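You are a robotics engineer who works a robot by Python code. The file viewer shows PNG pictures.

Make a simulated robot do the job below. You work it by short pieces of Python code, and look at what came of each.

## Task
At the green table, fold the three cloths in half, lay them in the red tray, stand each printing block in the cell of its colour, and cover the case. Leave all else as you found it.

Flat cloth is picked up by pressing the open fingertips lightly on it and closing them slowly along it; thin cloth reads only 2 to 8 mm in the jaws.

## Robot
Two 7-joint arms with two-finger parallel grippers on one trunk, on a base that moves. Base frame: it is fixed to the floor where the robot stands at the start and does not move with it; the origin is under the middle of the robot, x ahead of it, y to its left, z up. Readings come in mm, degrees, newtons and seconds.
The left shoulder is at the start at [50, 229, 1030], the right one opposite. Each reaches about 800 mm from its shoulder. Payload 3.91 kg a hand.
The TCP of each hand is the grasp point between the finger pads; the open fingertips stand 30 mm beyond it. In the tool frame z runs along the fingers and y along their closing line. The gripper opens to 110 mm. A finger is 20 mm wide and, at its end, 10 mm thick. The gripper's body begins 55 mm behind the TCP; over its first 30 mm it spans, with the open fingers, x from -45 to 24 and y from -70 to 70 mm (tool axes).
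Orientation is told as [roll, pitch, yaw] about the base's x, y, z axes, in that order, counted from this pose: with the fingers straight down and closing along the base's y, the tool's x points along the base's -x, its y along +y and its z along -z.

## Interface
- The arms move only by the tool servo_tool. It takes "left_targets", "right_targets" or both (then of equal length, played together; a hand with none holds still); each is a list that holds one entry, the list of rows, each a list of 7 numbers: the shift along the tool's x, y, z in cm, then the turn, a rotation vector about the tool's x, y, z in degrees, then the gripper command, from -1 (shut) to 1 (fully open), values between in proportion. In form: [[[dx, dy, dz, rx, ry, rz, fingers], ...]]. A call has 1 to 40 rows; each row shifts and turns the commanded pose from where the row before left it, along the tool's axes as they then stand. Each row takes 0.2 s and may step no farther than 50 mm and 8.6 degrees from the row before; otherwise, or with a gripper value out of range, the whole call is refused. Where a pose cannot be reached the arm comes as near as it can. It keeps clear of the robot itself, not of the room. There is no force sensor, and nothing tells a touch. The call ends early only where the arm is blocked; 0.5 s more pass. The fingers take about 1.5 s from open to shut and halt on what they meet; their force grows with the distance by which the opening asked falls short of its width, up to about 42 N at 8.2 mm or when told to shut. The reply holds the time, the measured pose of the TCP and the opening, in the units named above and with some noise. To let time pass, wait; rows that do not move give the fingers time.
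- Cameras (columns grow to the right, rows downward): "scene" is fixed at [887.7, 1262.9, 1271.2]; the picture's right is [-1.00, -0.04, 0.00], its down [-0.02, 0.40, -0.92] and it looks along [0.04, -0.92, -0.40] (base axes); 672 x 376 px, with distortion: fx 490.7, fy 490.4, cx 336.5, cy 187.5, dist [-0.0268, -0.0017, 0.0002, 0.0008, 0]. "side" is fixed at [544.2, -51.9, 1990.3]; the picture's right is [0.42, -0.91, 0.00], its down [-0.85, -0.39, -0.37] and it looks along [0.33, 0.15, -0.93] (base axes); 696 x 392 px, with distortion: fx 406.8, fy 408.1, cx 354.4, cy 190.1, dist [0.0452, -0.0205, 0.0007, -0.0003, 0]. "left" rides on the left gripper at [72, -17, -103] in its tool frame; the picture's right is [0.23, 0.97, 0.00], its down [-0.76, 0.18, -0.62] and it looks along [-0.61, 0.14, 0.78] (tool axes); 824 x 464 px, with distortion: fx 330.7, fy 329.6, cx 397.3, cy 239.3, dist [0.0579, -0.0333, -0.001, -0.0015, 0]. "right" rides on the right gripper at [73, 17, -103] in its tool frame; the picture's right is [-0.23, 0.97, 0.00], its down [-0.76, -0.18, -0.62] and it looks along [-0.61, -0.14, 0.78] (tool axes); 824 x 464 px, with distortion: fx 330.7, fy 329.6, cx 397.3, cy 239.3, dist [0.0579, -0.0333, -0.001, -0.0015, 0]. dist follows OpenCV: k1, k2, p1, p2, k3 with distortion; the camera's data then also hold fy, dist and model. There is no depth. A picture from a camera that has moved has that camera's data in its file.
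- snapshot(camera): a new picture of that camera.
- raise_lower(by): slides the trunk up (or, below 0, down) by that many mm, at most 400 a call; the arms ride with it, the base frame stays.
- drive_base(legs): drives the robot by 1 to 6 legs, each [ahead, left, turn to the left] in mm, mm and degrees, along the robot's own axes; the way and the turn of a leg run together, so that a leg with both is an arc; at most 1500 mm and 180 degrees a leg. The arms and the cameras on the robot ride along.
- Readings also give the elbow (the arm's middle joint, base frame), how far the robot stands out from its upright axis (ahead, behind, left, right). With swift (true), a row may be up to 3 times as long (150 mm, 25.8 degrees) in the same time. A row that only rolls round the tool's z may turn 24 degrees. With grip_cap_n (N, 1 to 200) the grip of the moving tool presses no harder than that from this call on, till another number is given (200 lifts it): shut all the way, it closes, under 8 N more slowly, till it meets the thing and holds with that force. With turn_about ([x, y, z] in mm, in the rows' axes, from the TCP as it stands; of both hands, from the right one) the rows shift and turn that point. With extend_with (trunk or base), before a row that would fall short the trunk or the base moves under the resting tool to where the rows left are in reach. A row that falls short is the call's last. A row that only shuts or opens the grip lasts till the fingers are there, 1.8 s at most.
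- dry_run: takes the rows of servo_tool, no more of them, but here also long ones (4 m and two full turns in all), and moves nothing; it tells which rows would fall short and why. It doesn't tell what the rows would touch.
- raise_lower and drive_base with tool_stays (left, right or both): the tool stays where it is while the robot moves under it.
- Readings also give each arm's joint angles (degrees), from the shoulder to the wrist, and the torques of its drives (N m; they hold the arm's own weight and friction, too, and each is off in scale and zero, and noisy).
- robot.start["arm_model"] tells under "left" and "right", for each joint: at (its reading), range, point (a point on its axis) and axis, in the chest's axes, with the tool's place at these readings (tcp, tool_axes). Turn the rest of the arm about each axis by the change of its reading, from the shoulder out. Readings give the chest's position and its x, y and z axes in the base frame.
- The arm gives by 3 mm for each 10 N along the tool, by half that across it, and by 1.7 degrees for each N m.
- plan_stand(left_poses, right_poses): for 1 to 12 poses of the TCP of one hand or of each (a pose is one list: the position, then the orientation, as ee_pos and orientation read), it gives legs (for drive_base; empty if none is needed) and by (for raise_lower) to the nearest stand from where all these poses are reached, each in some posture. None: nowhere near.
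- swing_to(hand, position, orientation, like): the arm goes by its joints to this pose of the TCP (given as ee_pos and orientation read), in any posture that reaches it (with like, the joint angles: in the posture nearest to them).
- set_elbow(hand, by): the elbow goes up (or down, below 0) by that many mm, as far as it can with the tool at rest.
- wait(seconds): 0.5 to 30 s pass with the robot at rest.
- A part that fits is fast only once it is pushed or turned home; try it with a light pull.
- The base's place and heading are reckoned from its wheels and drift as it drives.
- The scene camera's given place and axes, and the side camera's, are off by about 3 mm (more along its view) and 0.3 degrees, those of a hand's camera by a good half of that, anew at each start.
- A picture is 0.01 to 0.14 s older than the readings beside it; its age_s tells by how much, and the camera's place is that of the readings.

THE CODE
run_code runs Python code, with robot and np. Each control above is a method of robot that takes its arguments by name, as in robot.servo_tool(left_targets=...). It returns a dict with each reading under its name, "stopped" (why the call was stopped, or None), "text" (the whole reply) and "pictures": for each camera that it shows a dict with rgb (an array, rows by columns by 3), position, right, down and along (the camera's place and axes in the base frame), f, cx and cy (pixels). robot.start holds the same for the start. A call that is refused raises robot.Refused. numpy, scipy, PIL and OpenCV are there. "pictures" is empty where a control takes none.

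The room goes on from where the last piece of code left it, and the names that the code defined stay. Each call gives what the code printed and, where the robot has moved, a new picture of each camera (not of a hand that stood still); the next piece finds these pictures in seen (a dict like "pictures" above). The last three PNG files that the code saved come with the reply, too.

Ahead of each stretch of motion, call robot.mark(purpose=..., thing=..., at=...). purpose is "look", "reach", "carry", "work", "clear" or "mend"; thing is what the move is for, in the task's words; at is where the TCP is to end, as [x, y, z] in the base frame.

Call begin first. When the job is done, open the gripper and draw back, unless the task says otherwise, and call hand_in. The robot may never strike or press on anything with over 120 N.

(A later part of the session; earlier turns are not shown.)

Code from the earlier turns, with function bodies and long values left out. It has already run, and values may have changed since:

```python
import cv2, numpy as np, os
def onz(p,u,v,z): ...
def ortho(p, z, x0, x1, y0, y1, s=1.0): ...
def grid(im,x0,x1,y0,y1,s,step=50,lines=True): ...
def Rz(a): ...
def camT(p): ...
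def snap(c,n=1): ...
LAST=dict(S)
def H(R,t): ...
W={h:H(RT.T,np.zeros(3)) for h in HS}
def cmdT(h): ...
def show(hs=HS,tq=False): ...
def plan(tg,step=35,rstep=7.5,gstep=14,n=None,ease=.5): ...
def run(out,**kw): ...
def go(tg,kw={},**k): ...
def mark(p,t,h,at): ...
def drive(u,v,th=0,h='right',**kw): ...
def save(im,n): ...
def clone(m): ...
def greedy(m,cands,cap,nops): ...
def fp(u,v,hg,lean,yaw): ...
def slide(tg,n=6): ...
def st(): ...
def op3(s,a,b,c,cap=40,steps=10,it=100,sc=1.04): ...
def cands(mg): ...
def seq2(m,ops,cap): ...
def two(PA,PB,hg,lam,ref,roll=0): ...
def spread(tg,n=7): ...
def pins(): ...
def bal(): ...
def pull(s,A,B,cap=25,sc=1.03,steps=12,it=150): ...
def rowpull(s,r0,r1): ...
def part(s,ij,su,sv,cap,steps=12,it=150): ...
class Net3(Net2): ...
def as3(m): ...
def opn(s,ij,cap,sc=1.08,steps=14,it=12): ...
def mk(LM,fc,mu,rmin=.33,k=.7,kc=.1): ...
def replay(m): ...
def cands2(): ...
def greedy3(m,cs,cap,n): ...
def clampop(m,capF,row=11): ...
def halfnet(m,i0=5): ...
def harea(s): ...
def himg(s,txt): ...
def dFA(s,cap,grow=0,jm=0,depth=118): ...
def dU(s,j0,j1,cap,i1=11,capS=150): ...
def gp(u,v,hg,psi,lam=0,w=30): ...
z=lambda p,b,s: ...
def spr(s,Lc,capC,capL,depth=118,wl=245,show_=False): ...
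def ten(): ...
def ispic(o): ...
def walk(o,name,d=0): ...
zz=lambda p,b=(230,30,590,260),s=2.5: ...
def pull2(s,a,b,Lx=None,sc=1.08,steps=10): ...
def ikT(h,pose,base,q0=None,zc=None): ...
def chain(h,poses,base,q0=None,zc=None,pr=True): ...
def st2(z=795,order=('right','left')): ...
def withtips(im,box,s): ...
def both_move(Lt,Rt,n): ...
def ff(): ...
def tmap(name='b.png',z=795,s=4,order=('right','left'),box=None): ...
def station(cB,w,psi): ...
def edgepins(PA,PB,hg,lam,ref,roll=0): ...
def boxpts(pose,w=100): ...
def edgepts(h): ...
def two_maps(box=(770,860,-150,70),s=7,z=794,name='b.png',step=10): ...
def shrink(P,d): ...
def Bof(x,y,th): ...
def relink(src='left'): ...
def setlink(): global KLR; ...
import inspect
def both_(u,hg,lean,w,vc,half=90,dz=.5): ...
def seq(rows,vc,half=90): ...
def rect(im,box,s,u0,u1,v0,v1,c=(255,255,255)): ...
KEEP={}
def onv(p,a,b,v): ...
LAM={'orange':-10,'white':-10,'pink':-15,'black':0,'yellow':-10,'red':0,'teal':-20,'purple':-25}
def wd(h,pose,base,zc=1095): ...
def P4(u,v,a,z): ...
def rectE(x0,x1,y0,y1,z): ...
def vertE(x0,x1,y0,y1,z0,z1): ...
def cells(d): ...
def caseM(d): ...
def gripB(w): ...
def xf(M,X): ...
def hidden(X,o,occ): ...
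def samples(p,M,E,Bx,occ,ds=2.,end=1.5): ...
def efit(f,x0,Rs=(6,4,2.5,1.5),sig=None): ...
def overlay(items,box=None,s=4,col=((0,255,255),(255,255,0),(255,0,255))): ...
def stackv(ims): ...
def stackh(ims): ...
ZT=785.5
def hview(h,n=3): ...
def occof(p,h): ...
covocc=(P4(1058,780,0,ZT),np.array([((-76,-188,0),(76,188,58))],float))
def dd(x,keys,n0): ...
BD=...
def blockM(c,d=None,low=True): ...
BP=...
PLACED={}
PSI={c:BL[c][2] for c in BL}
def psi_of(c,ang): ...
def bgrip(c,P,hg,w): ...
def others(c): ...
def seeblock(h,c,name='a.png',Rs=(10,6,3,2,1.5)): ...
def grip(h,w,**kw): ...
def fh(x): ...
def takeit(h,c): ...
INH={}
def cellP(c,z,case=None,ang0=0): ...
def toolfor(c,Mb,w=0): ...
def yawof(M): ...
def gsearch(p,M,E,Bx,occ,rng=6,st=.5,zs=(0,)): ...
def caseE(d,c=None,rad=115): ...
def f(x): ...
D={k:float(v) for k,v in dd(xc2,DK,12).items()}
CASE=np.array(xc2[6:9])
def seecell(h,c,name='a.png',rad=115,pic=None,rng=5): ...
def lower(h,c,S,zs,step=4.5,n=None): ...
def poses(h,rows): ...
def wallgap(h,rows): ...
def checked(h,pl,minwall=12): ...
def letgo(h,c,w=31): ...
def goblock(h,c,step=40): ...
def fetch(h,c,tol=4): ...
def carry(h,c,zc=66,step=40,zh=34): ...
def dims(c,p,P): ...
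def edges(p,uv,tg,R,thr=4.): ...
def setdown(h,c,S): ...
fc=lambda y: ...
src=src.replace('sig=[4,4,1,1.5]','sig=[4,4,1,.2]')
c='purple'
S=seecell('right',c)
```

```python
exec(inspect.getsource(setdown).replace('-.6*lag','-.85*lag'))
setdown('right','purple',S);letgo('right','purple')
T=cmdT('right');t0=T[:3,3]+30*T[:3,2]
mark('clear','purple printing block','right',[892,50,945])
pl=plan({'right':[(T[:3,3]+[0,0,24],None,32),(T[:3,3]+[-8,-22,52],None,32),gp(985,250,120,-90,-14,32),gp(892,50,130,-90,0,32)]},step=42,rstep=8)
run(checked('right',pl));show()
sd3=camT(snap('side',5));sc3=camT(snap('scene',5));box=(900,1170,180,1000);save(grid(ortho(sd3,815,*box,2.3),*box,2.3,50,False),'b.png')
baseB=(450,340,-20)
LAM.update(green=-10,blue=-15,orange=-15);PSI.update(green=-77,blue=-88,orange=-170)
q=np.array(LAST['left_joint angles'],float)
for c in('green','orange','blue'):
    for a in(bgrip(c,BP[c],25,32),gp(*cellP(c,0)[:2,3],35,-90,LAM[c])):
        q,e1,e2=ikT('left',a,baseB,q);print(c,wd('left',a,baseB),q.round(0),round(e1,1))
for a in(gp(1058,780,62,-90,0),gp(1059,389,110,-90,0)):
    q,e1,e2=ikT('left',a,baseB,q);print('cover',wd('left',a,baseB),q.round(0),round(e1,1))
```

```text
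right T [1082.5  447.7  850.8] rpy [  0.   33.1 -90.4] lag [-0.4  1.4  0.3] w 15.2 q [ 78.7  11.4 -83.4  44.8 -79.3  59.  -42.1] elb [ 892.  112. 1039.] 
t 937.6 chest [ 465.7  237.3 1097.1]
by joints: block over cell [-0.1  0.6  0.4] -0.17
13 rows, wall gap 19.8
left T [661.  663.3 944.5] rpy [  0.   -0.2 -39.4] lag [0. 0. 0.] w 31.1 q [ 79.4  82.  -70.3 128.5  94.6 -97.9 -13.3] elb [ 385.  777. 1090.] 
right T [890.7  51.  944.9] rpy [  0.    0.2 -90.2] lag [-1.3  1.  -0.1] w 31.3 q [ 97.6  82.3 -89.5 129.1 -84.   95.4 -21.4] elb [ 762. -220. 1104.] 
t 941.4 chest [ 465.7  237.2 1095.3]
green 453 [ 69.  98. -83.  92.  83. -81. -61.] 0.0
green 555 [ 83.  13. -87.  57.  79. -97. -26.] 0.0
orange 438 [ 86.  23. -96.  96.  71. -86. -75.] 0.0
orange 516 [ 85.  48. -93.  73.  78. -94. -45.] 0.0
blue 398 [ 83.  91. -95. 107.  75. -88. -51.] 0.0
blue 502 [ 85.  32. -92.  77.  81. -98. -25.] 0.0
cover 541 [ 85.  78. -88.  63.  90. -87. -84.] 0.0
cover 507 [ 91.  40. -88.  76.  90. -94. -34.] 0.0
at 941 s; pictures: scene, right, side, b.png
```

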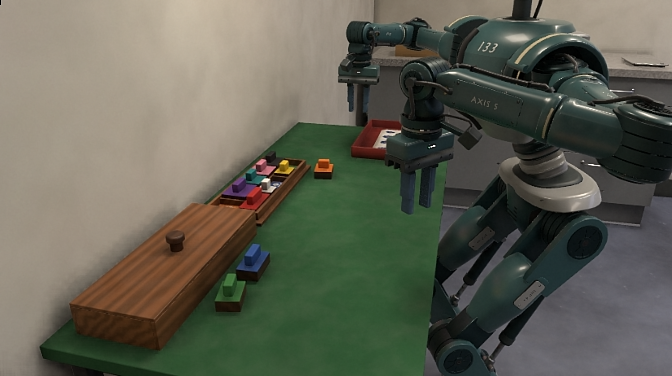

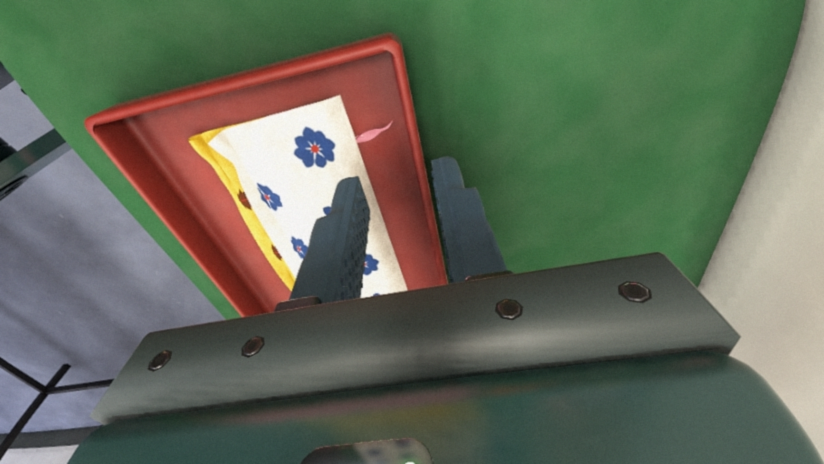

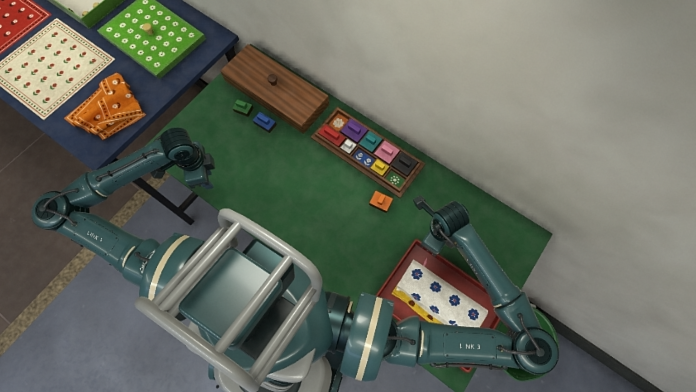

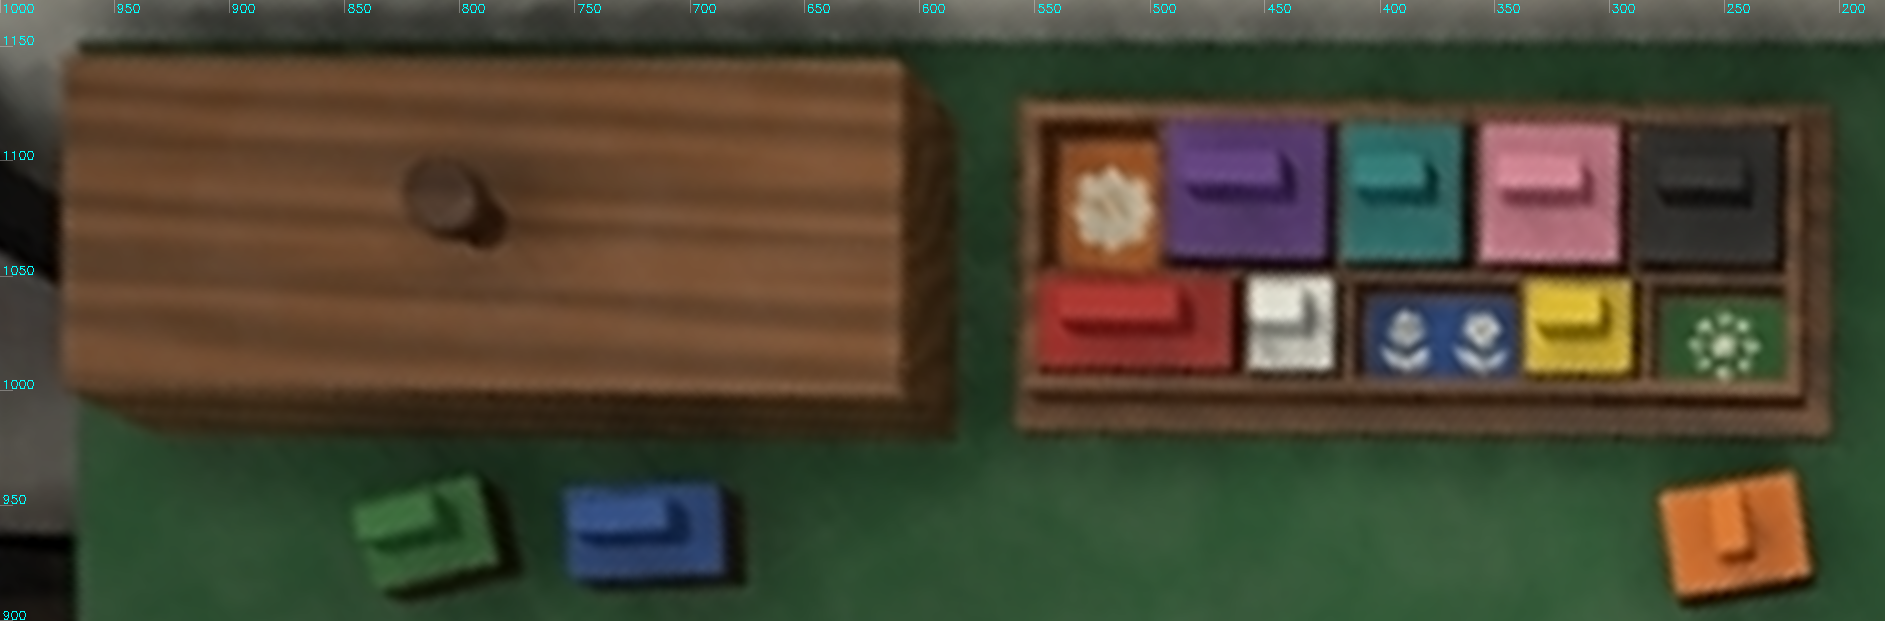

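```python
mark('reach','green printing block','left',[873,540,945])
r=drive(448,340,-20,h='right');relink('right');show();print(r['stopped'])
p=hview('left');KEEP['B_L']=p
E2,Bc=caseE(D);oc=p['occ']+[(M,B+[[-1,-1,-1],[1,1,1]]) for M,B in others('x')]+[covocc]
b=gsearch(p,P4(*CASE,ZT),E2,Bc,oc,rng=12,st=1);print(np.round(b[:4],2).tolist())
fc=lambda y:[(p,P4(*y[:3],ZT+y[3]),E2,Bc,oc)]
y,inf=efit(fc,[CASE[0]+b[0][1],CASE[1]+b[0][2],CASE[2],0],Rs=(2.5,2,1.5),sig=[5,5,1,1]);print(y.round(2),inf);save(overlay(fc(y),s=4),'a.png')
```

```text
leg [-17.  105.2 -41.2] -> [448.7 340.6 -20.7]
left T [878.9 527.1 944.4] rpy [ -0.   -0.2 -81.3] lag [0. 0. 0.] w 31.1 q [ 79.4  82.  -70.3 128.5  94.6 -97.9 -13.3] elb [ 749.  796. 1090.] 
right T [640.5 -81.6 944.8] rpy [  -0.1    0.2 -132.1] lag [0. 0. 0.] w 31.3 q [ 97.6  82.2 -89.5 129.1 -84.   95.4 -21.3] elb [ 364. -198. 1104.] 
t 943.9 chest [ 448.7  340.6 1095.2]
None
[[4.73, 1.0, -3.0, 0.0], [4.63, 0.0, -3.0, 0.0], [4.58, 1.0, -2.0, 0.0], [4.47, 0.0, -2.0, 0.0]]
[1059.4  386.7    0.1    1.5] {'n': 518, 'of': 590, 'med': 0.46, 'sd': [0.33, 0.07, 0.08, 0.3]}
at 944 s; pictures: scene, right, left, side, a.png
```

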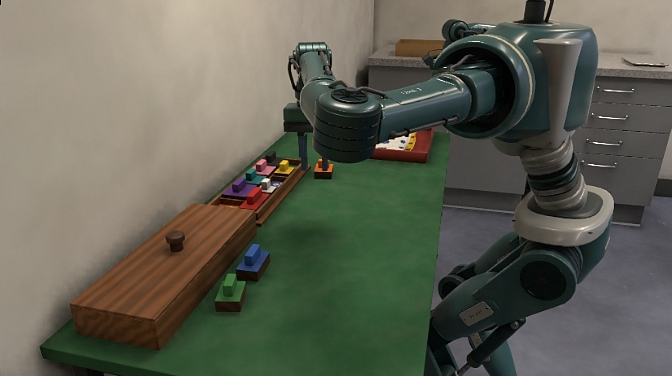

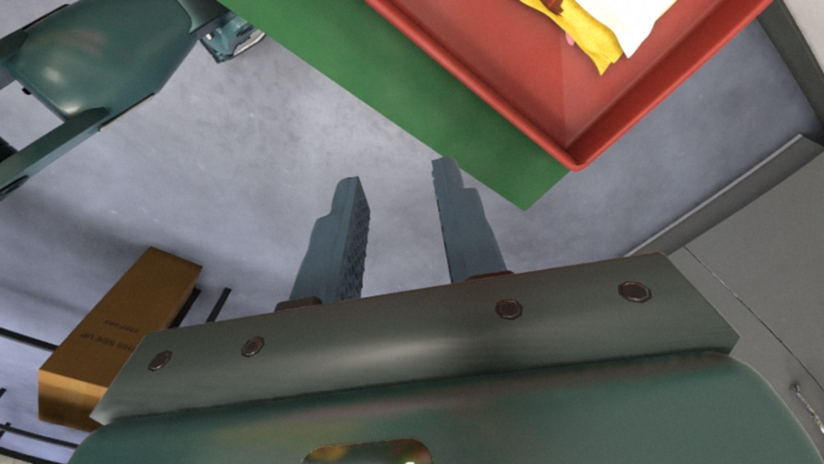

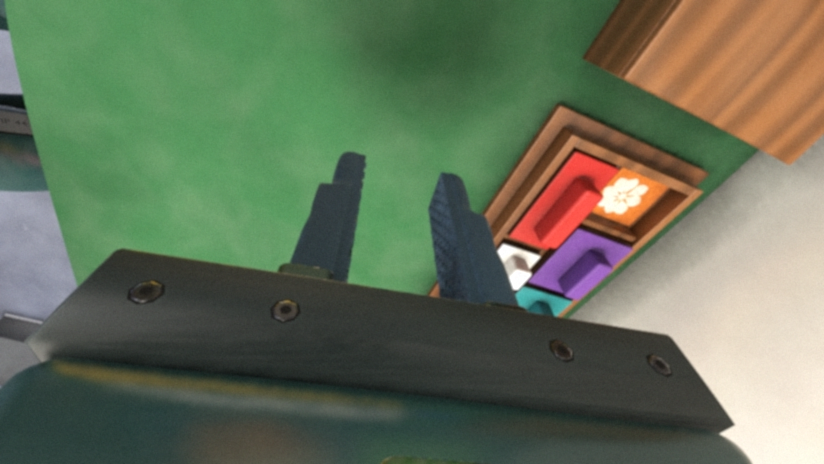

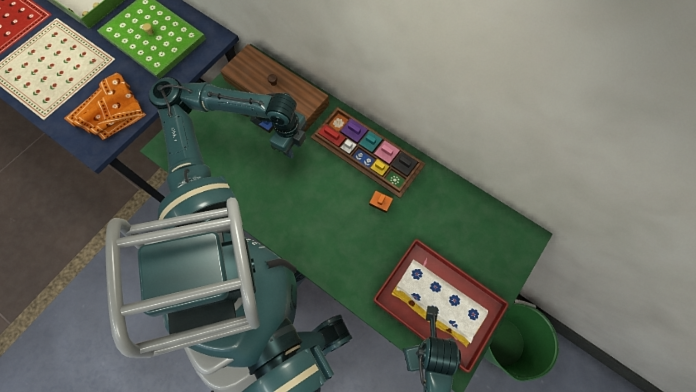

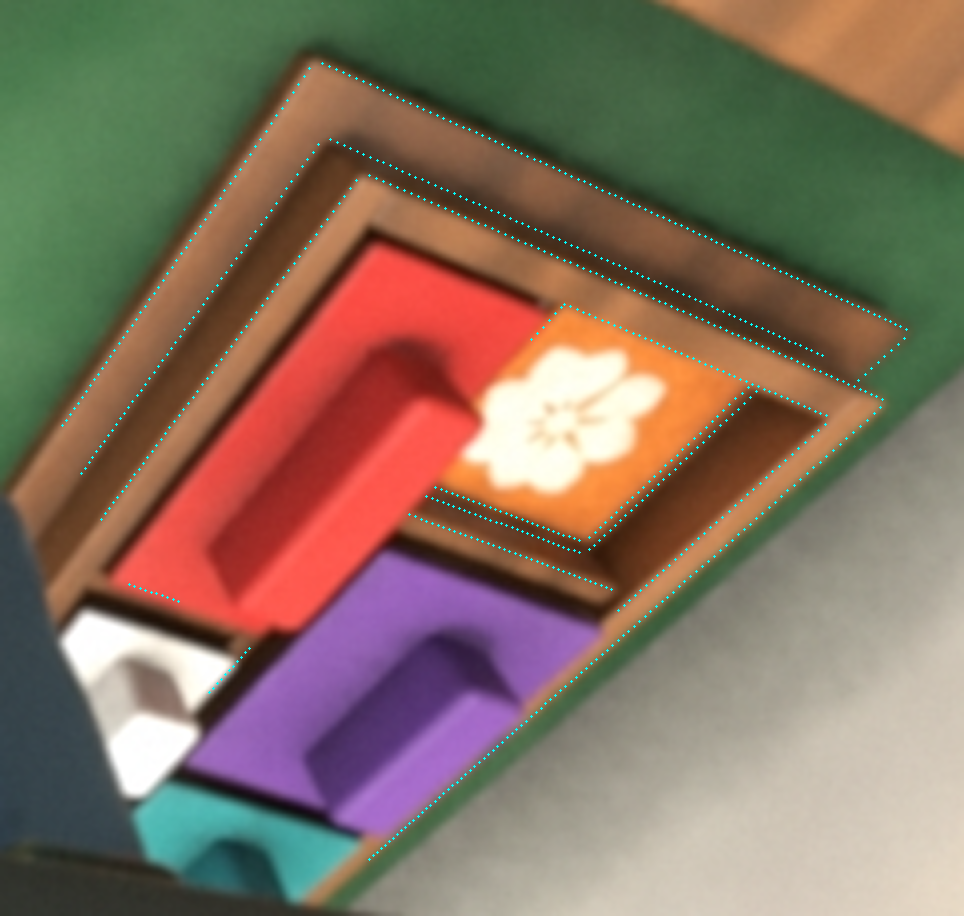

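```python
W['left']=H(np.eye(3),np.array([-.5,2.6,0]))@W['left']
BP['green']=(940,821,13);BD['green']['b']=55.4
def look_and_take(h,c,tol=5,Rs=(9,5,2.5,1.5)):
    xb=seeblock(h,c,Rs=Rs);p=KEEP['b_'+c];E,Bx=blockM(c)
    _,inf=efit(lambda x:[(p,P4(*x[:3],ZT+x[3]),E,Bx,p['occ']+others(c))],xb,Rs=(1.5,),sig=[1,1,1,.5])
    if np.abs(xb[:3]-BP[c]).max()<tol and inf['n']>.85*inf['of'] and inf['med']<.25:
        BP[c]=tuple(xb[:3]);takeit(h,c);return True
    print('not as expected',inf);return False
c='green';mark('reach','green printing block','left',bgrip(c,BP[c],25,32)[0])
run(checked('left',plan({'left':[bgrip(c,np.array(BP[c])+[-6,-40,0],82,32),bgrip(c,BP[c],56,32)]},step=40)));show(['left'])
ok=look_and_take('left',c);dims(c,KEEP['b_green'],BP[c])
```

```text
9 rows, wall gap 153.7
left T [940.9 817.3 872.4] rpy [  0.2  10.  -77.4] lag [ 0.1 -0.   0.1] w 31.1 q [ 70.6 101.4 -81.   94.1  84.1 -84.2 -61.9] elb [ 657.  838. 1112.] 
t 946.2 chest [ 448.6  340.7 1095.1]
green seen [945.1 824.4   8.4   0.1] was [940 821  13] {'n': 36, 'of': 110, 'med': 0.32, 'sd': [0.21, 0.17, 0.63, 0.47]}
not as expected {'n': 39, 'of': 110, 'med': 0.33, 'sd': [0.19, 0.16, 0.47, 0.3]}
green size [40.1 55.6] sd [1.76, 1.84] label 53.4
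at 946 s; pictures: scene, left, side, a.png
```

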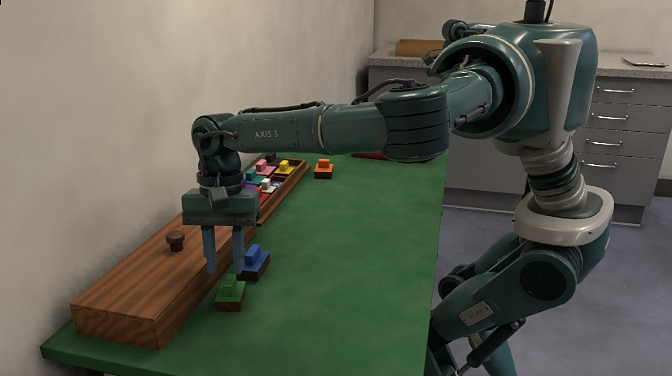

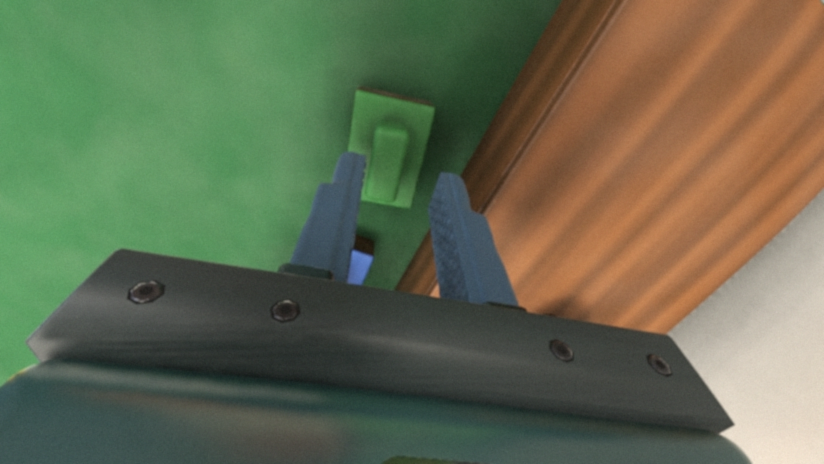

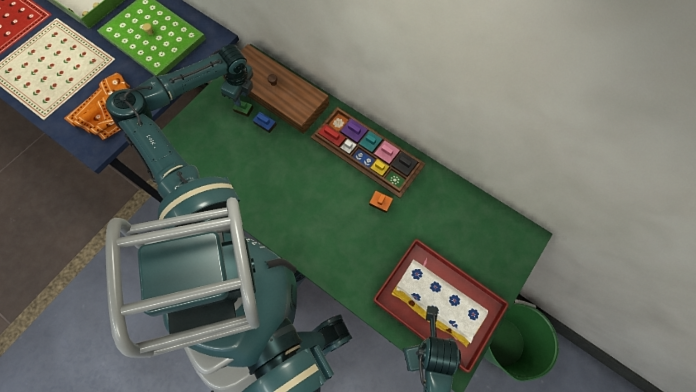

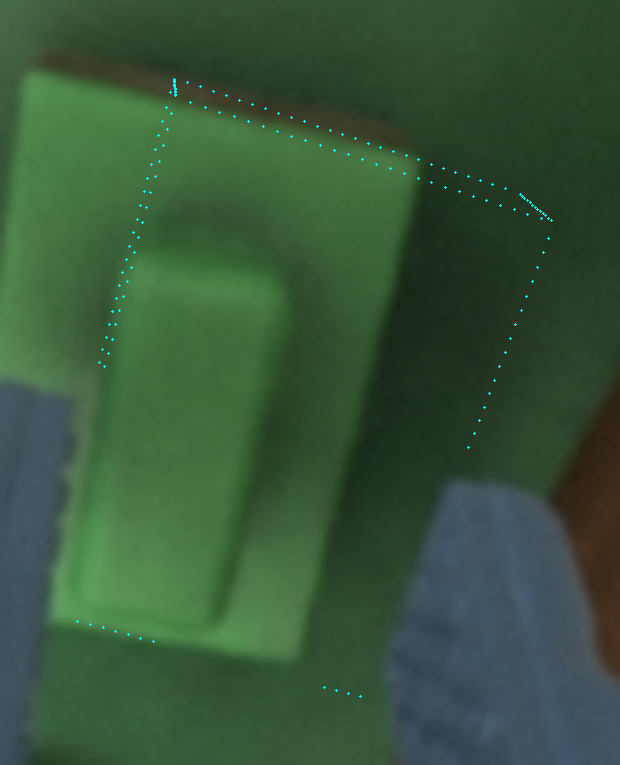

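```python
p=KEEP['b_green'];q=np.array([onz(p,a_,b_,ZT+20) for a_,b_ in((356,90),(435,107),(410,207))]);print(q.round(1));cen=(q[0]+q[2])/2;e=q[1]-q[0]
BP['green']=(cen[0],cen[1],np.degrees(np.arctan2(e[1],e[0])));xb=seeblock('left','green',Rs=(4,2.5,1.5));dims('green',KEEP['b_green'],xb)
print('cover bottom edge',[onz(p,a_,b_,ZT).round(1) for a_,b_ in((563,0),(465,170),(397,288))])
E,Bx=blockM('green')
for nm,pp in(('side',sd3),('scene',sc3),('w_L',KEEP['w_L'])):
    b=gsearch(pp,P4(940,822,13,ZT),E,Bx,pp.get('occ',[]),rng=10,st=1);x0=(P4(940,822,13,ZT)@np.array([b[0][1],b[0][2],0,1]))[:2]
    print(nm,efit(lambda x:[(pp,P4(*x,ZT),E,Bx,pp.get('occ',[]))],[*x0,13],Rs=(2,1.5),sig=[5,5,5]))
```

```text
[[907.5 844.7 805.5]
 [945.7 854.4 805.5]
 [958.5 801.1 805.5]]
green seen [933.1 822.6  13.3  -1.4] was [933.  822.9  14.3] {'n': 94, 'of': 104, 'med': 0.28, 'sd': [0.11, 0.1, 0.27, 0.67]}
green size [39.5 55.6] sd [0.15, 0.27] label 53.4
cover bottom edge [array([982.6, 921.8, 785.5]), array([983.3, 829.9, 785.5]), array([984.1, 732. , 785.5])]
side (array([941.6, 821.3,  13.4]), {'n': 159, 'of': 160, 'med': 0.13, 'sd': [0.3, 0.35, 0.99]})
scene (array([942. , 815.7,  13.8]), {'n': 159, 'of': 159, 'med': 0.23, 'sd': [0.18, 0.26, 0.5]})
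w_L (array([941.4, 821.3,  13.6]), {'n': 132, 'of': 142, 'med': 0.2, 'sd': [0.1, 0.13, 0.31]})
at 946 s; pictures: a.png
```

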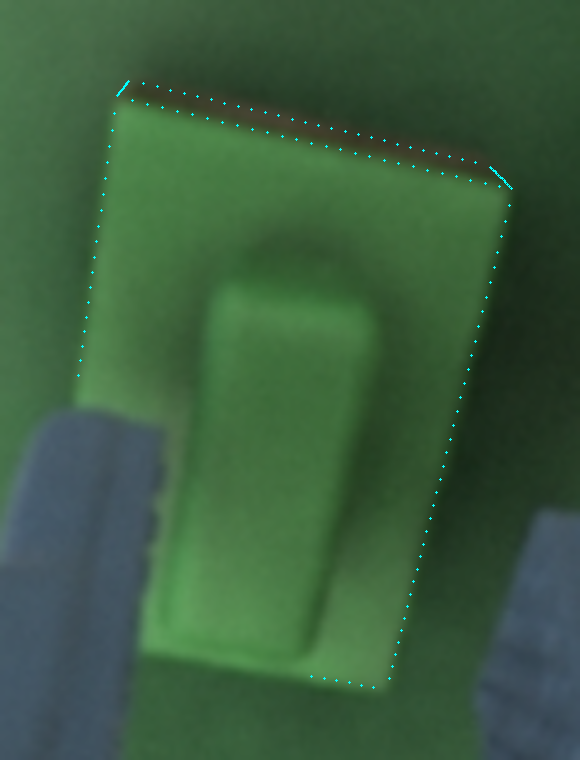

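```python
Cm=H(np.eye(3),np.array([933.1+7,822.6-.5,0]))@H(Rz(-.5),np.zeros(3))@H(np.eye(3),-np.array([933.1,822.6,0]))
W['left']=Cm@W['left'];g_=Cm@P4(*xb[:3],ZT);BP['green']=(g_[0,3],g_[1,3],yawof(g_));BD['green'].update(a=39.7,b=55.6)
dC=P4(1062.3,387.5,-.2,0)@np.linalg.inv(P4(*CASE,0));CASE=np.array([1062.3,387.5,-.2])
for k in PLACED: PLACED[k]=dC@PLACED[k]
W['right']=dC@W['right']
c='green';h='left';mark('reach','green printing block',h,bgrip(c,BP[c],25,32)[0])
go({h:[bgrip(c,BP[c],50,32)]},n=2);xb=seeblock(h,c,Rs=(3,2,1.5))
if np.abs(xb[:3]-BP[c]).max()<2:
    BP[c]=tuple(xb[:3]);takeit(h,c);carry(h,c,zc=74);S=seecell(h,c,name='b.png',rng=9)
```

```text
green seen [940.  822.4  12.8  -0. ] was [940.1 822.2  12.8] {'n': 101, 'of': 104, 'med': 0.26, 'sd': [0.12, 0.1, 0.29, 0.33]}
left T [940.9 818.1 841.1] rpy [  0.2  10.  -77.4] lag [ 0.1 -0.5 -0.2] w 31.1 q [ 68.  101.4 -84.7  94.4  84.  -78.1 -60.4] elb [ 664.  840. 1112.] 
t 947.7 chest [ 451.7  340.5 1095.1]
left T [940.9 817.9 841.3] rpy [  0.2  10.  -77.4] lag [ 0.1 -0.7  0. ] w 14.7 q [ 68.  101.4 -84.7  94.5  83.9 -78.1 -60.4] elb [ 664.  840. 1112.] 
t 948.4 chest [ 451.8  340.4 1095.1]
in hand before centring [-5.2 -0.2 55.7]
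19 rows, wall gap 75.1
left T [1027.2  249.6  874.5] rpy [  0.2  10.  -90.1] lag [-0.5 -0.3 -0.8] w 14.7 q [ 84.   15.1 -85.4  59.7  79.3 -98.7 -24. ] elb [ 888.  483. 1066.] 
t 952.7 chest [ 451.9  340.4 1096. ]
block in hand corr [-1.   0.1  0.1  0.   1.7 -0. ] 67 78 0.14
search [4.02, -0.5, -0.5, 0.0] [3.92, -0.5, 1.5, 0.0] cell corr [-0.8 -0.  -0.2  0.6] 377 399 0.25
block over cell by [-0.7 -0.1 22.3] turn 0.34 tilt [ 0.  -1.7]
at 953 s; pictures: scene, left, side, a.png, b.png
```

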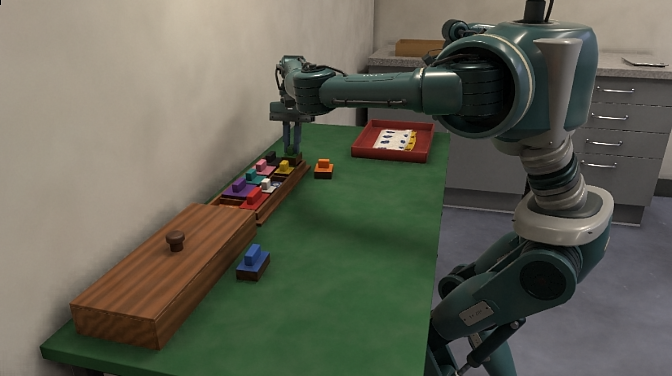

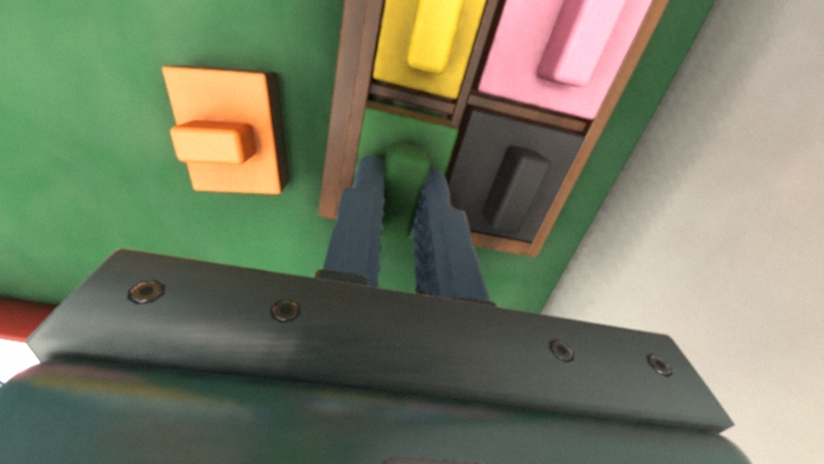

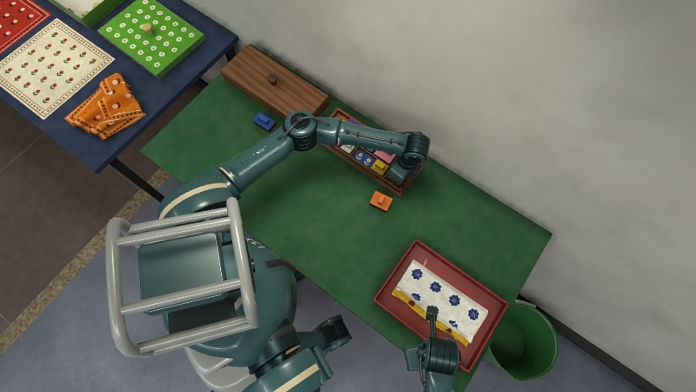

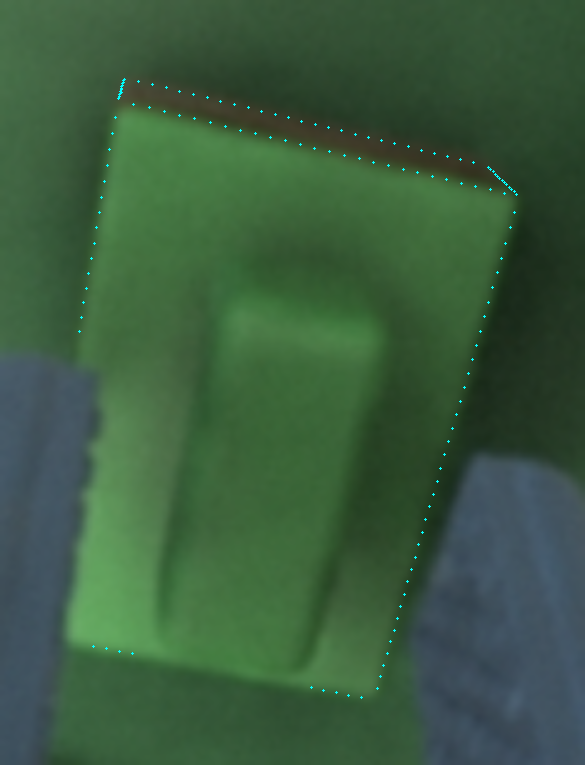

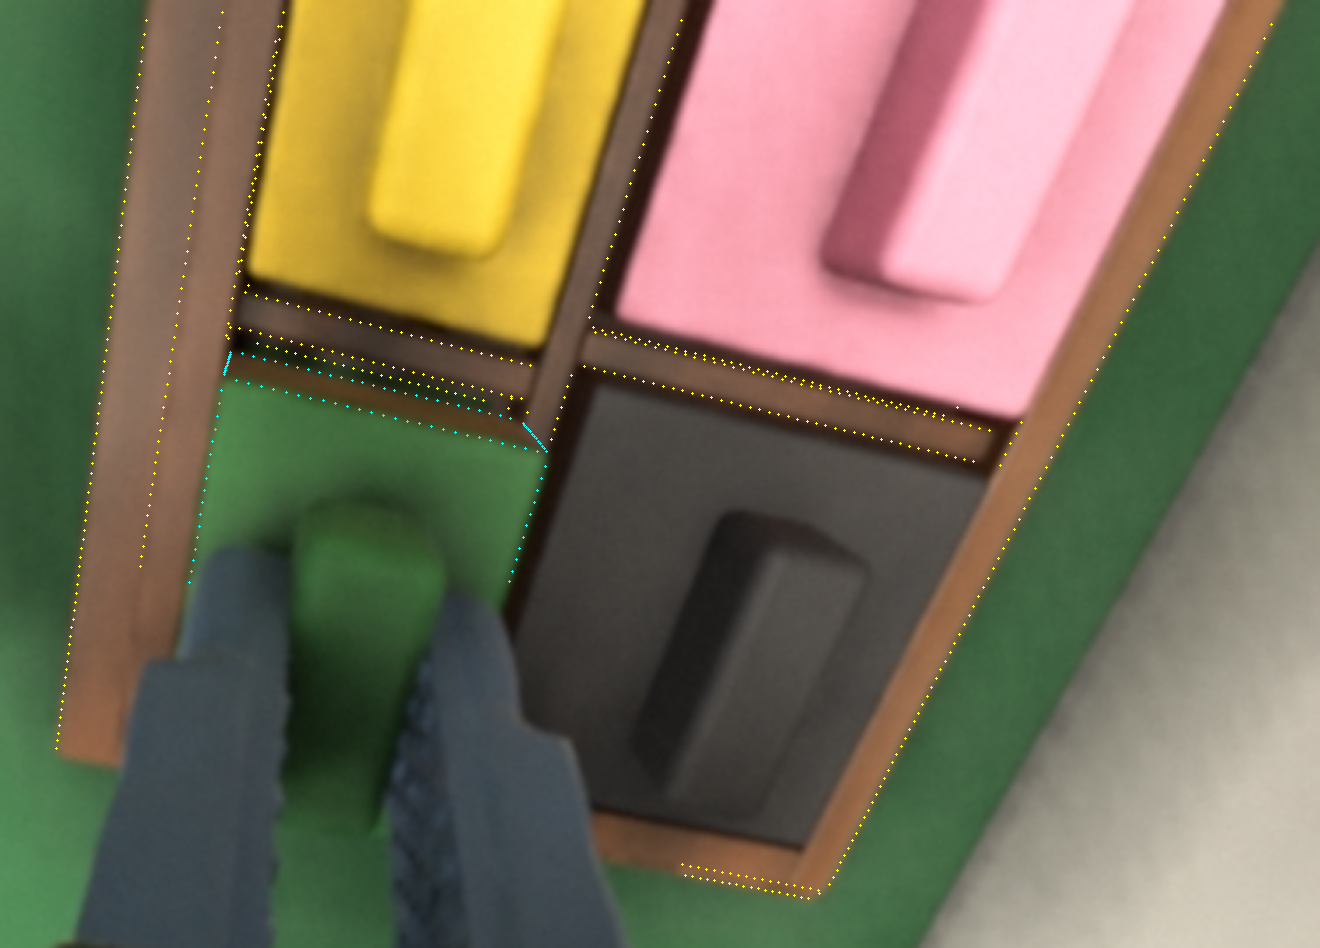

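```python
def level(S,h,c):
    T=KEEP['c_'+c]['tool'];M0=T@INH[c];Mb=T@S['inh'];d=np.linalg.inv(M0)@Mb;S['inh']=np.linalg.inv(T)@M0@P4(d[0,3],d[1,3],yawof(d),np.clip(d[2,3],-.4,.4))
level(S,'left','green');CASES={'green':S['Mc']}
setdown('left','green',S);letgo('left','green')
BP['orange']=(940.3,248.2,-80.2)
h,c='left','orange';T=cmdT(h);tg=bgrip(c,BP[c],56,32);mark('reach','orange printing block',h,bgrip(c,BP[c],25,32)[0])
pl=plan({h:[(T[:3,3]+[0,0,24],None,32),gp(1010,253,74,-100,-10.5,32),gp(965,250,74,-145,-13.5,32),tg]},step=36,rstep=8.2)
run(checked(h,pl));show([h]);ok=look_and_take(h,c);dims(c,KEEP['b_orange'],BP[c])
```

```text
left T [1028.1  250.   852.5] rpy [  0.2   9.9 -90.6] lag [-0.2  0.   0.3] w 14.7 q [ 81.9  14.8 -85.9  58.8  78.  -96.6 -24.9] elb [ 886.  483. 1055.] 
t 954.0 chest [ 451.9  340.3 1096. ]
by joints: block over cell [0.3 0.2 0.3] -0.16
13 rows, wall gap 74.6
left T [934.8 247.6 871.8] rpy [   0.1   15.2 -170.4] lag [ 0.1  0.4 -0.8] w 31.7 q [ 86.   25.6 -92.2  98.8  71.2 -90.5 -74.6] elb [ 894.  540. 1074.] 
t 957.8 chest [ 452.1  340.4 1095. ]
orange seen [940.2 247.4 -80.6  -1. ] was [940.3 248.2 -80.2] {'n': 71, 'of': 113, 'med': 0.09, 'sd': [0.07, 0.18, 0.18, 0.42]}
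not as expected {'n': 72, 'of': 113, 'med': 0.1, 'sd': [0.08, 0.16, 0.17, 0.35]}
orange size [60.2 46.1] sd [0.18, 0.11] label 44.7
at 958 s; pictures: scene, left, side, a.png
```

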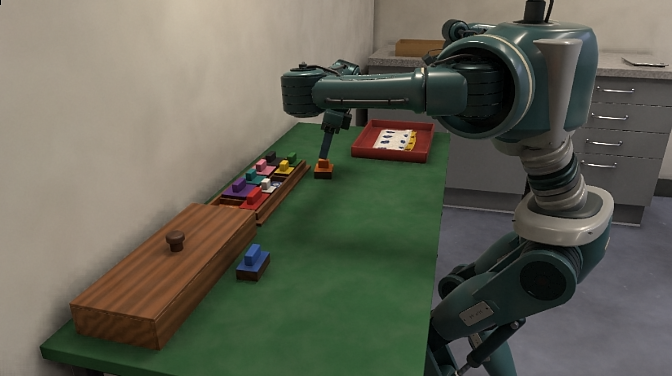

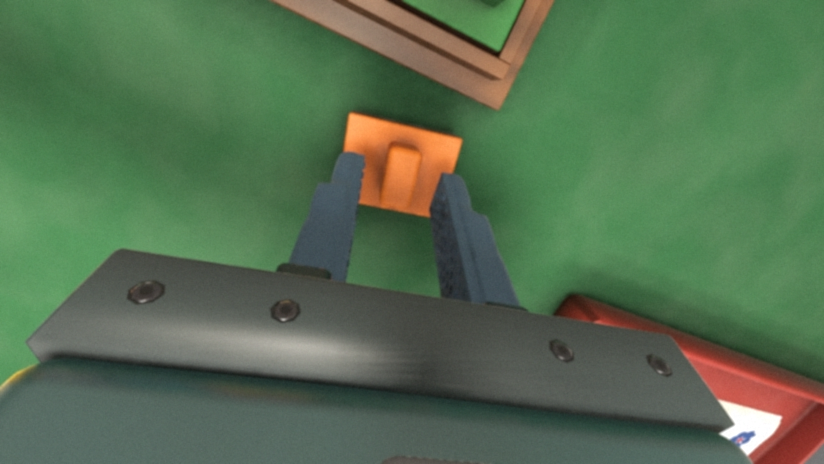

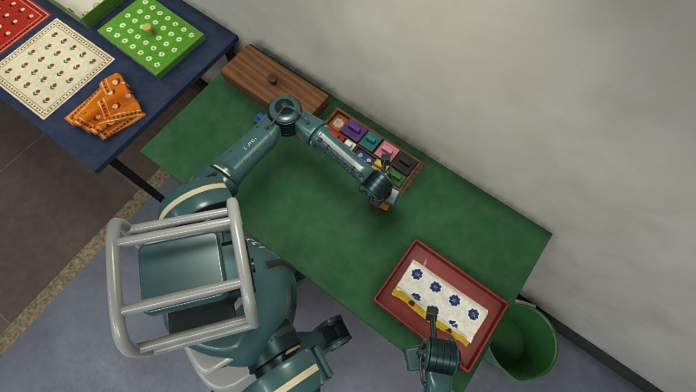

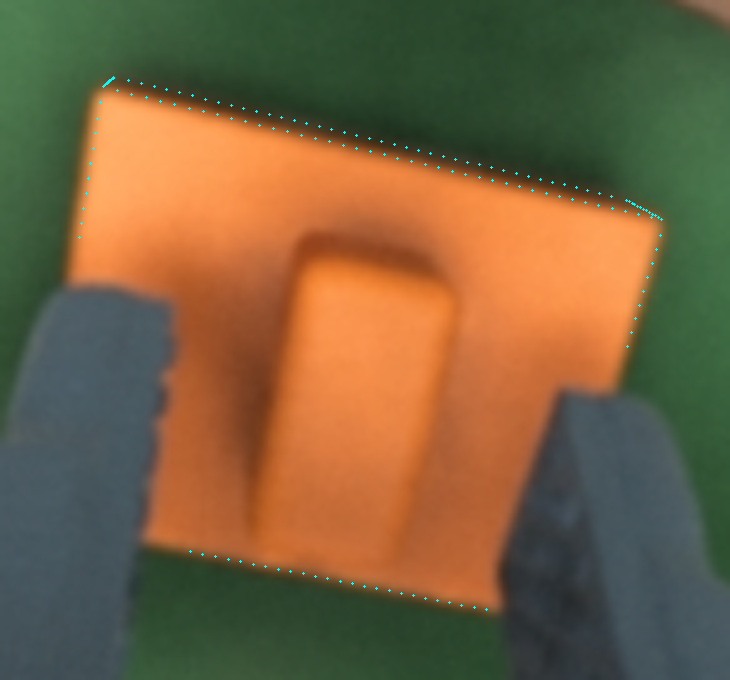

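```python
h,c='left','orange';BP[c]=(940.2,247.5,-80.6);takeit(h,c);carry(h,c,zc=70);S=seecell(h,c,rng=7)
```

```text
left T [934.9 246.9 841.8] rpy [   0.1   15.2 -170.3] lag [0.2 0.3 0.2] w 31.7 q [ 83.1  25.  -94.   97.6  68.1 -88.  -74.1] elb [ 893.  537. 1059.] 
t 958.8 chest [ 452.1  340.4 1095. ]
left T [934.8 246.9 841.7] rpy [   0.2   15.2 -170.8] lag [0.1 0.3 0.1] w 14.7 q [ 83.1  25.1 -94.   97.8  68.  -87.8 -74.5] elb [ 893.  538. 1059.] 
t 959.6 chest [ 452.1  340.4 1095. ]
in hand before centring [-9.5  0.1 55.7]
14 rows, wall gap 16.2
left T [1086.9  520.1  875.7] rpy [  0.3  15.3 -90.3] lag [ 0.4  0.6 -0. ] w 14.7 q [ 85.   50.9 -88.7  75.2  76.8 -97.6 -44.4] elb [ 864.  673. 1077.] 
t 962.8 chest [ 452.1  340.5 1094.6]
block in hand corr [-1.1 -0.4 -0.   1.6 -4.3 -0. ] 111 111 0.12
search [4.16, 1.0, 0.0, 0.0] [3.79, -3.5, 0.0, 0.0] cell corr [0.6 0.5 0.  0.1] 411 438 0.43
block over cell by [-1.3 -0.1 25.2] turn -0.18 tilt [-0.1  4.2]
at 963 s; pictures: scene, left, side, a.png
```

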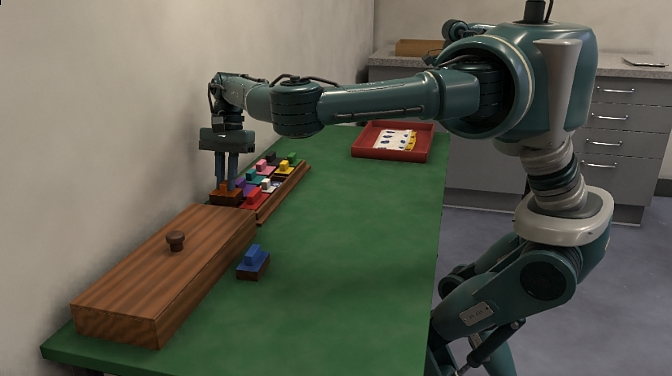

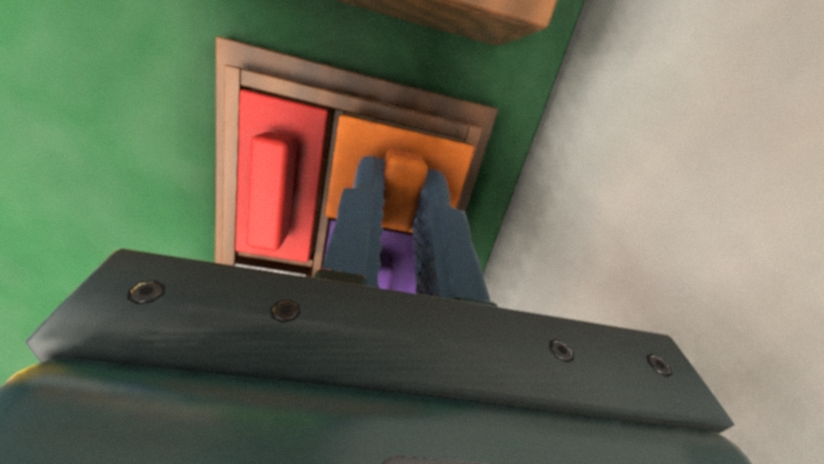

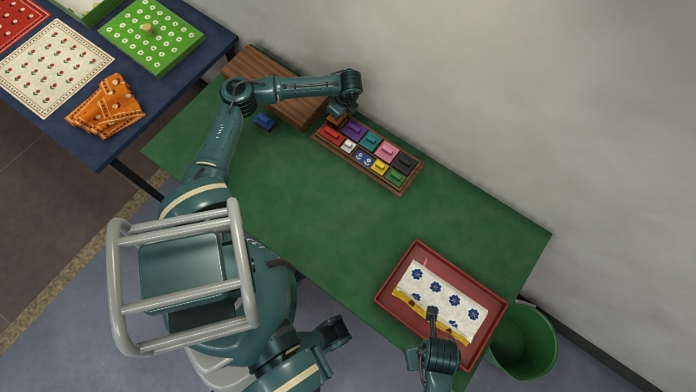

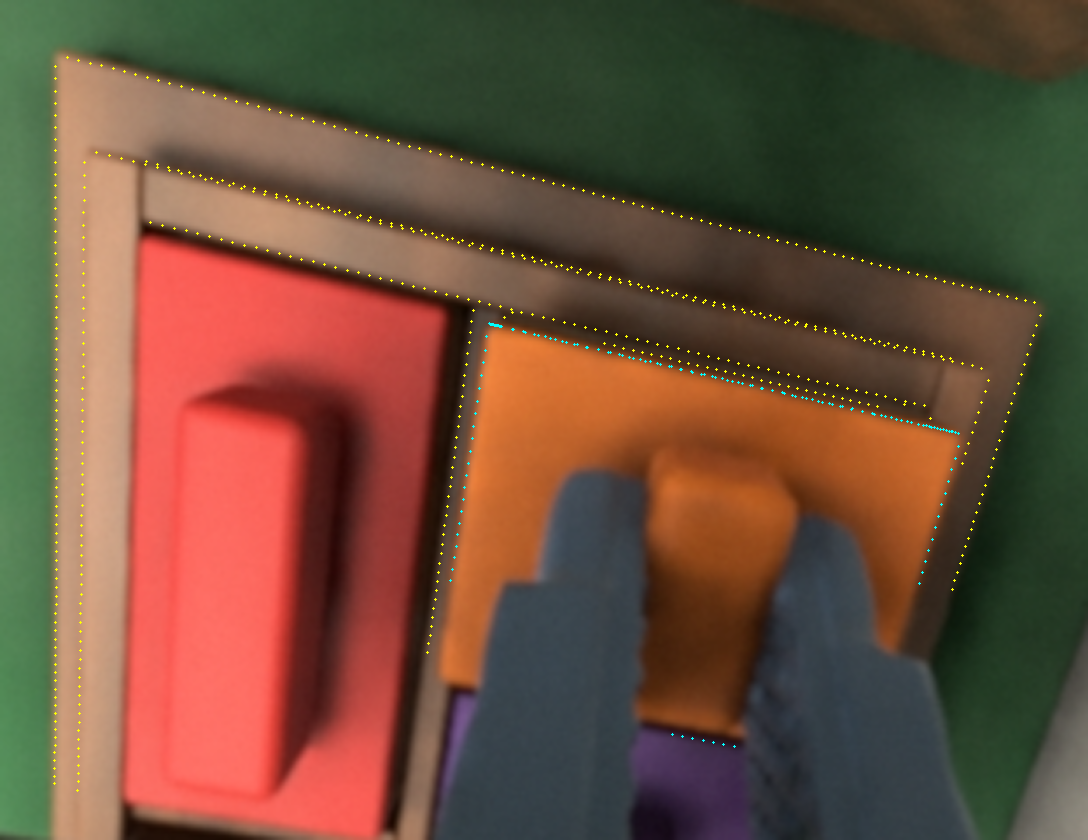

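```python
def refit_top(S,c,name='a.png'):
    p=KEEP['c_'+c];M0=p['tool']@INH[c];E,Bx=blockM(c,low=False);fb=lambda x:[(p,M0@P4(*x,0),E,Bx,p['occ'])]
    x,inf=efit(fb,[-1,0,0],Rs=(2.5,1.5,1.5),sig=[2,3,2]);print('in hand',x.round(2),inf);Mb=fb(x)[0][1];S['inh']=np.linalg.inv(p['tool'])@Mb
    rel=np.linalg.inv(S['tgt'])@Mb;print('block over cell',rel[:3,3].round(2),round(yawof(rel),2));save(overlay(fb(x)+S['fc'],s=5),name)
refit_top(S,'orange')
```

```text
in hand [-1.2  1.1 -0.1] {'n': 56, 'of': 56, 'med': 0.1, 'sd': [0.08, 0.05, 0.16]}
block over cell [-1.3  1.3 23.6] -0.23
at 963 s; pictures: a.png
```

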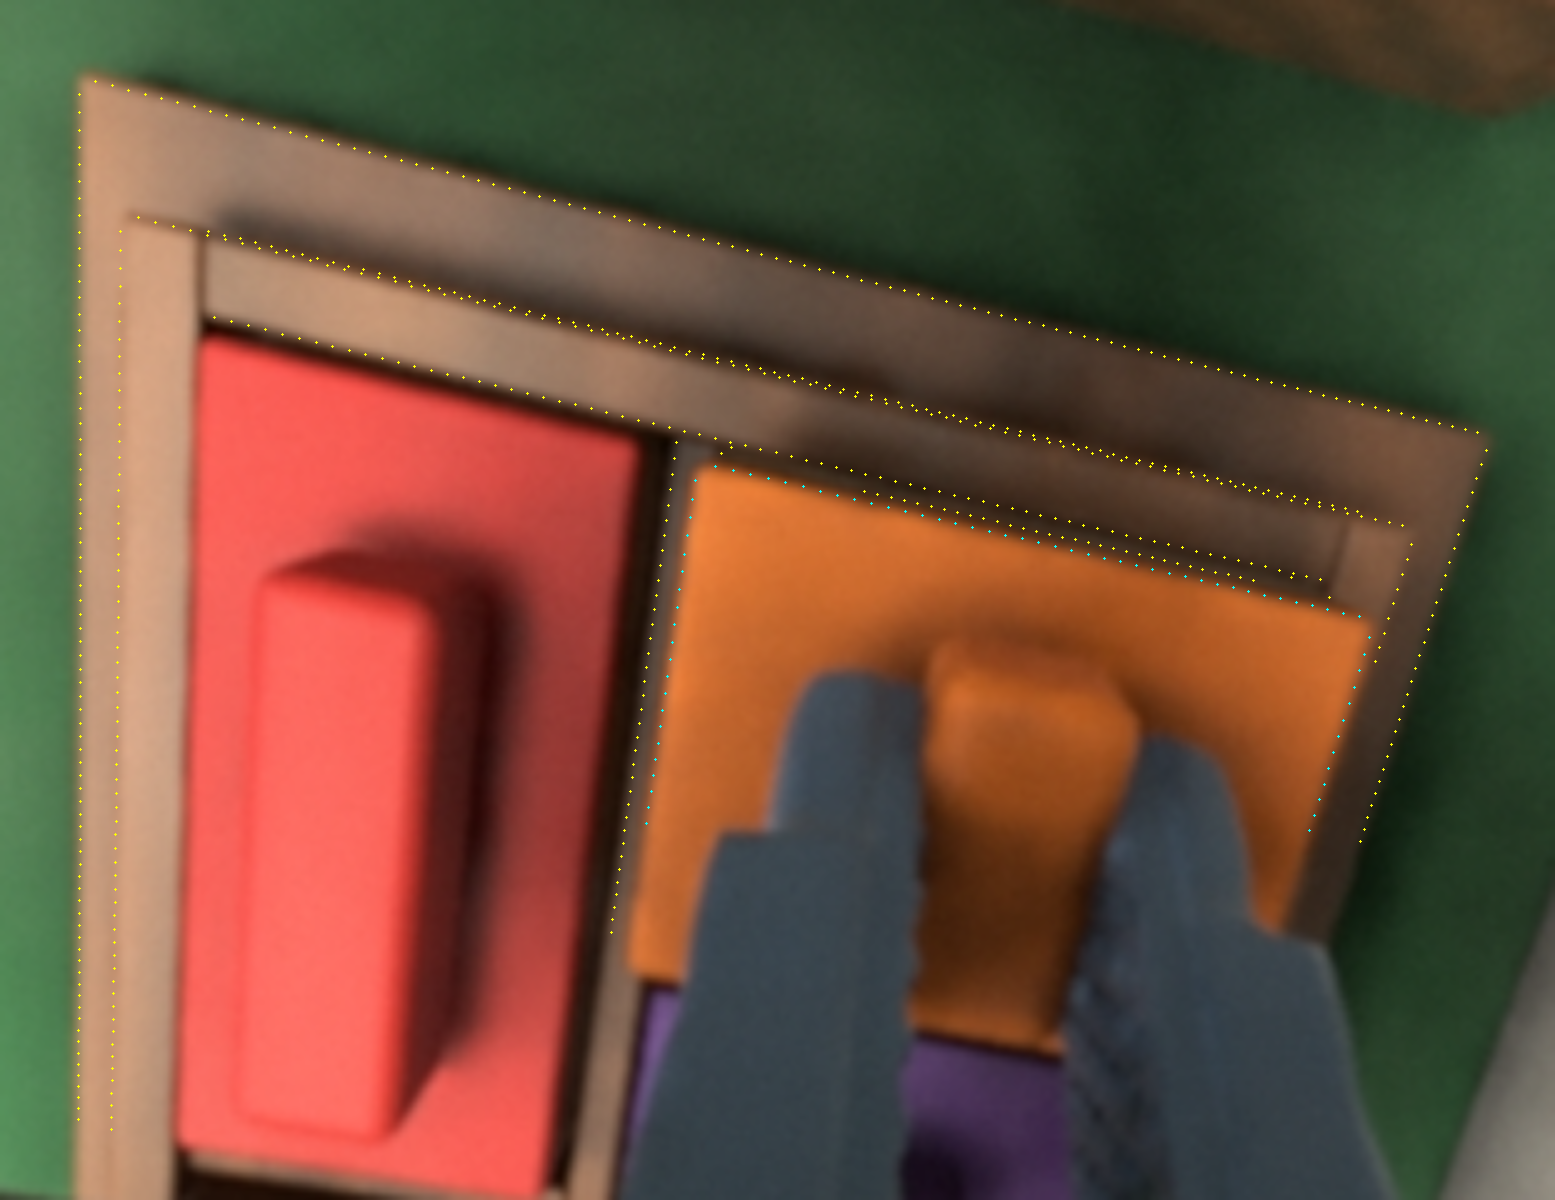

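```python
CASES['orange']=S['Mc'];setdown('left','orange',S);letgo('left','orange')
BP['blue']=(941.5,725.5,2.2)
h,c='left','blue';T=cmdT(h);tg=bgrip(c,BP[c],56,32);mark('reach','blue printing block',h,bgrip(c,BP[c],25,32)[0])
pl=plan({h:[(T[:3,3]+[0,0,24],None,32),gp(1070,538,82,-90,-15,32),gp(1005,625,92,-89,-15,32),gp(948,708,80,-88,-15,32),tg]},step=40)
run(checked(h,pl));show([h]);xb=seeblock(h,c,Rs=(9,5,2.5,1.5));xd=dims(c,KEEP['b_blue'],xb)
```

```text
left T [1088.3  518.4  852.2] rpy [  0.3  15.3 -90.4] lag [0.2 0.  0.1] w 14.7 q [ 82.6  50.1 -89.   74.   75.8 -95.  -44.3] elb [ 865.  669. 1067.] 
t 964.1 chest [ 452.2  340.4 1094.6]
by joints: block over cell [ 0.1 -0.3  0.1] -0.33
9 rows, wall gap 14.7
left T [941.6 720.5 873.1] rpy [ -0.2  14.8 -87.9] lag [-0.1  0.6  0.5] w 31.7 q [ 80.8  95.4 -88.3 109.4  76.8 -92.  -51.1] elb [ 692.  831. 1096.] 
t 967.0 chest [ 452.1  340.5 1094. ]
blue seen [941.2 726.8   2.1  -0.4] was [941.5 725.5   2.2] {'n': 103, 'of': 113, 'med': 0.22, 'sd': [0.14, 0.07, 0.24, 0.72]}
blue size [39.7 67.8] sd [0.14, 0.12] label 65.4
at 967 s; pictures: scene, left, side, a.png
```

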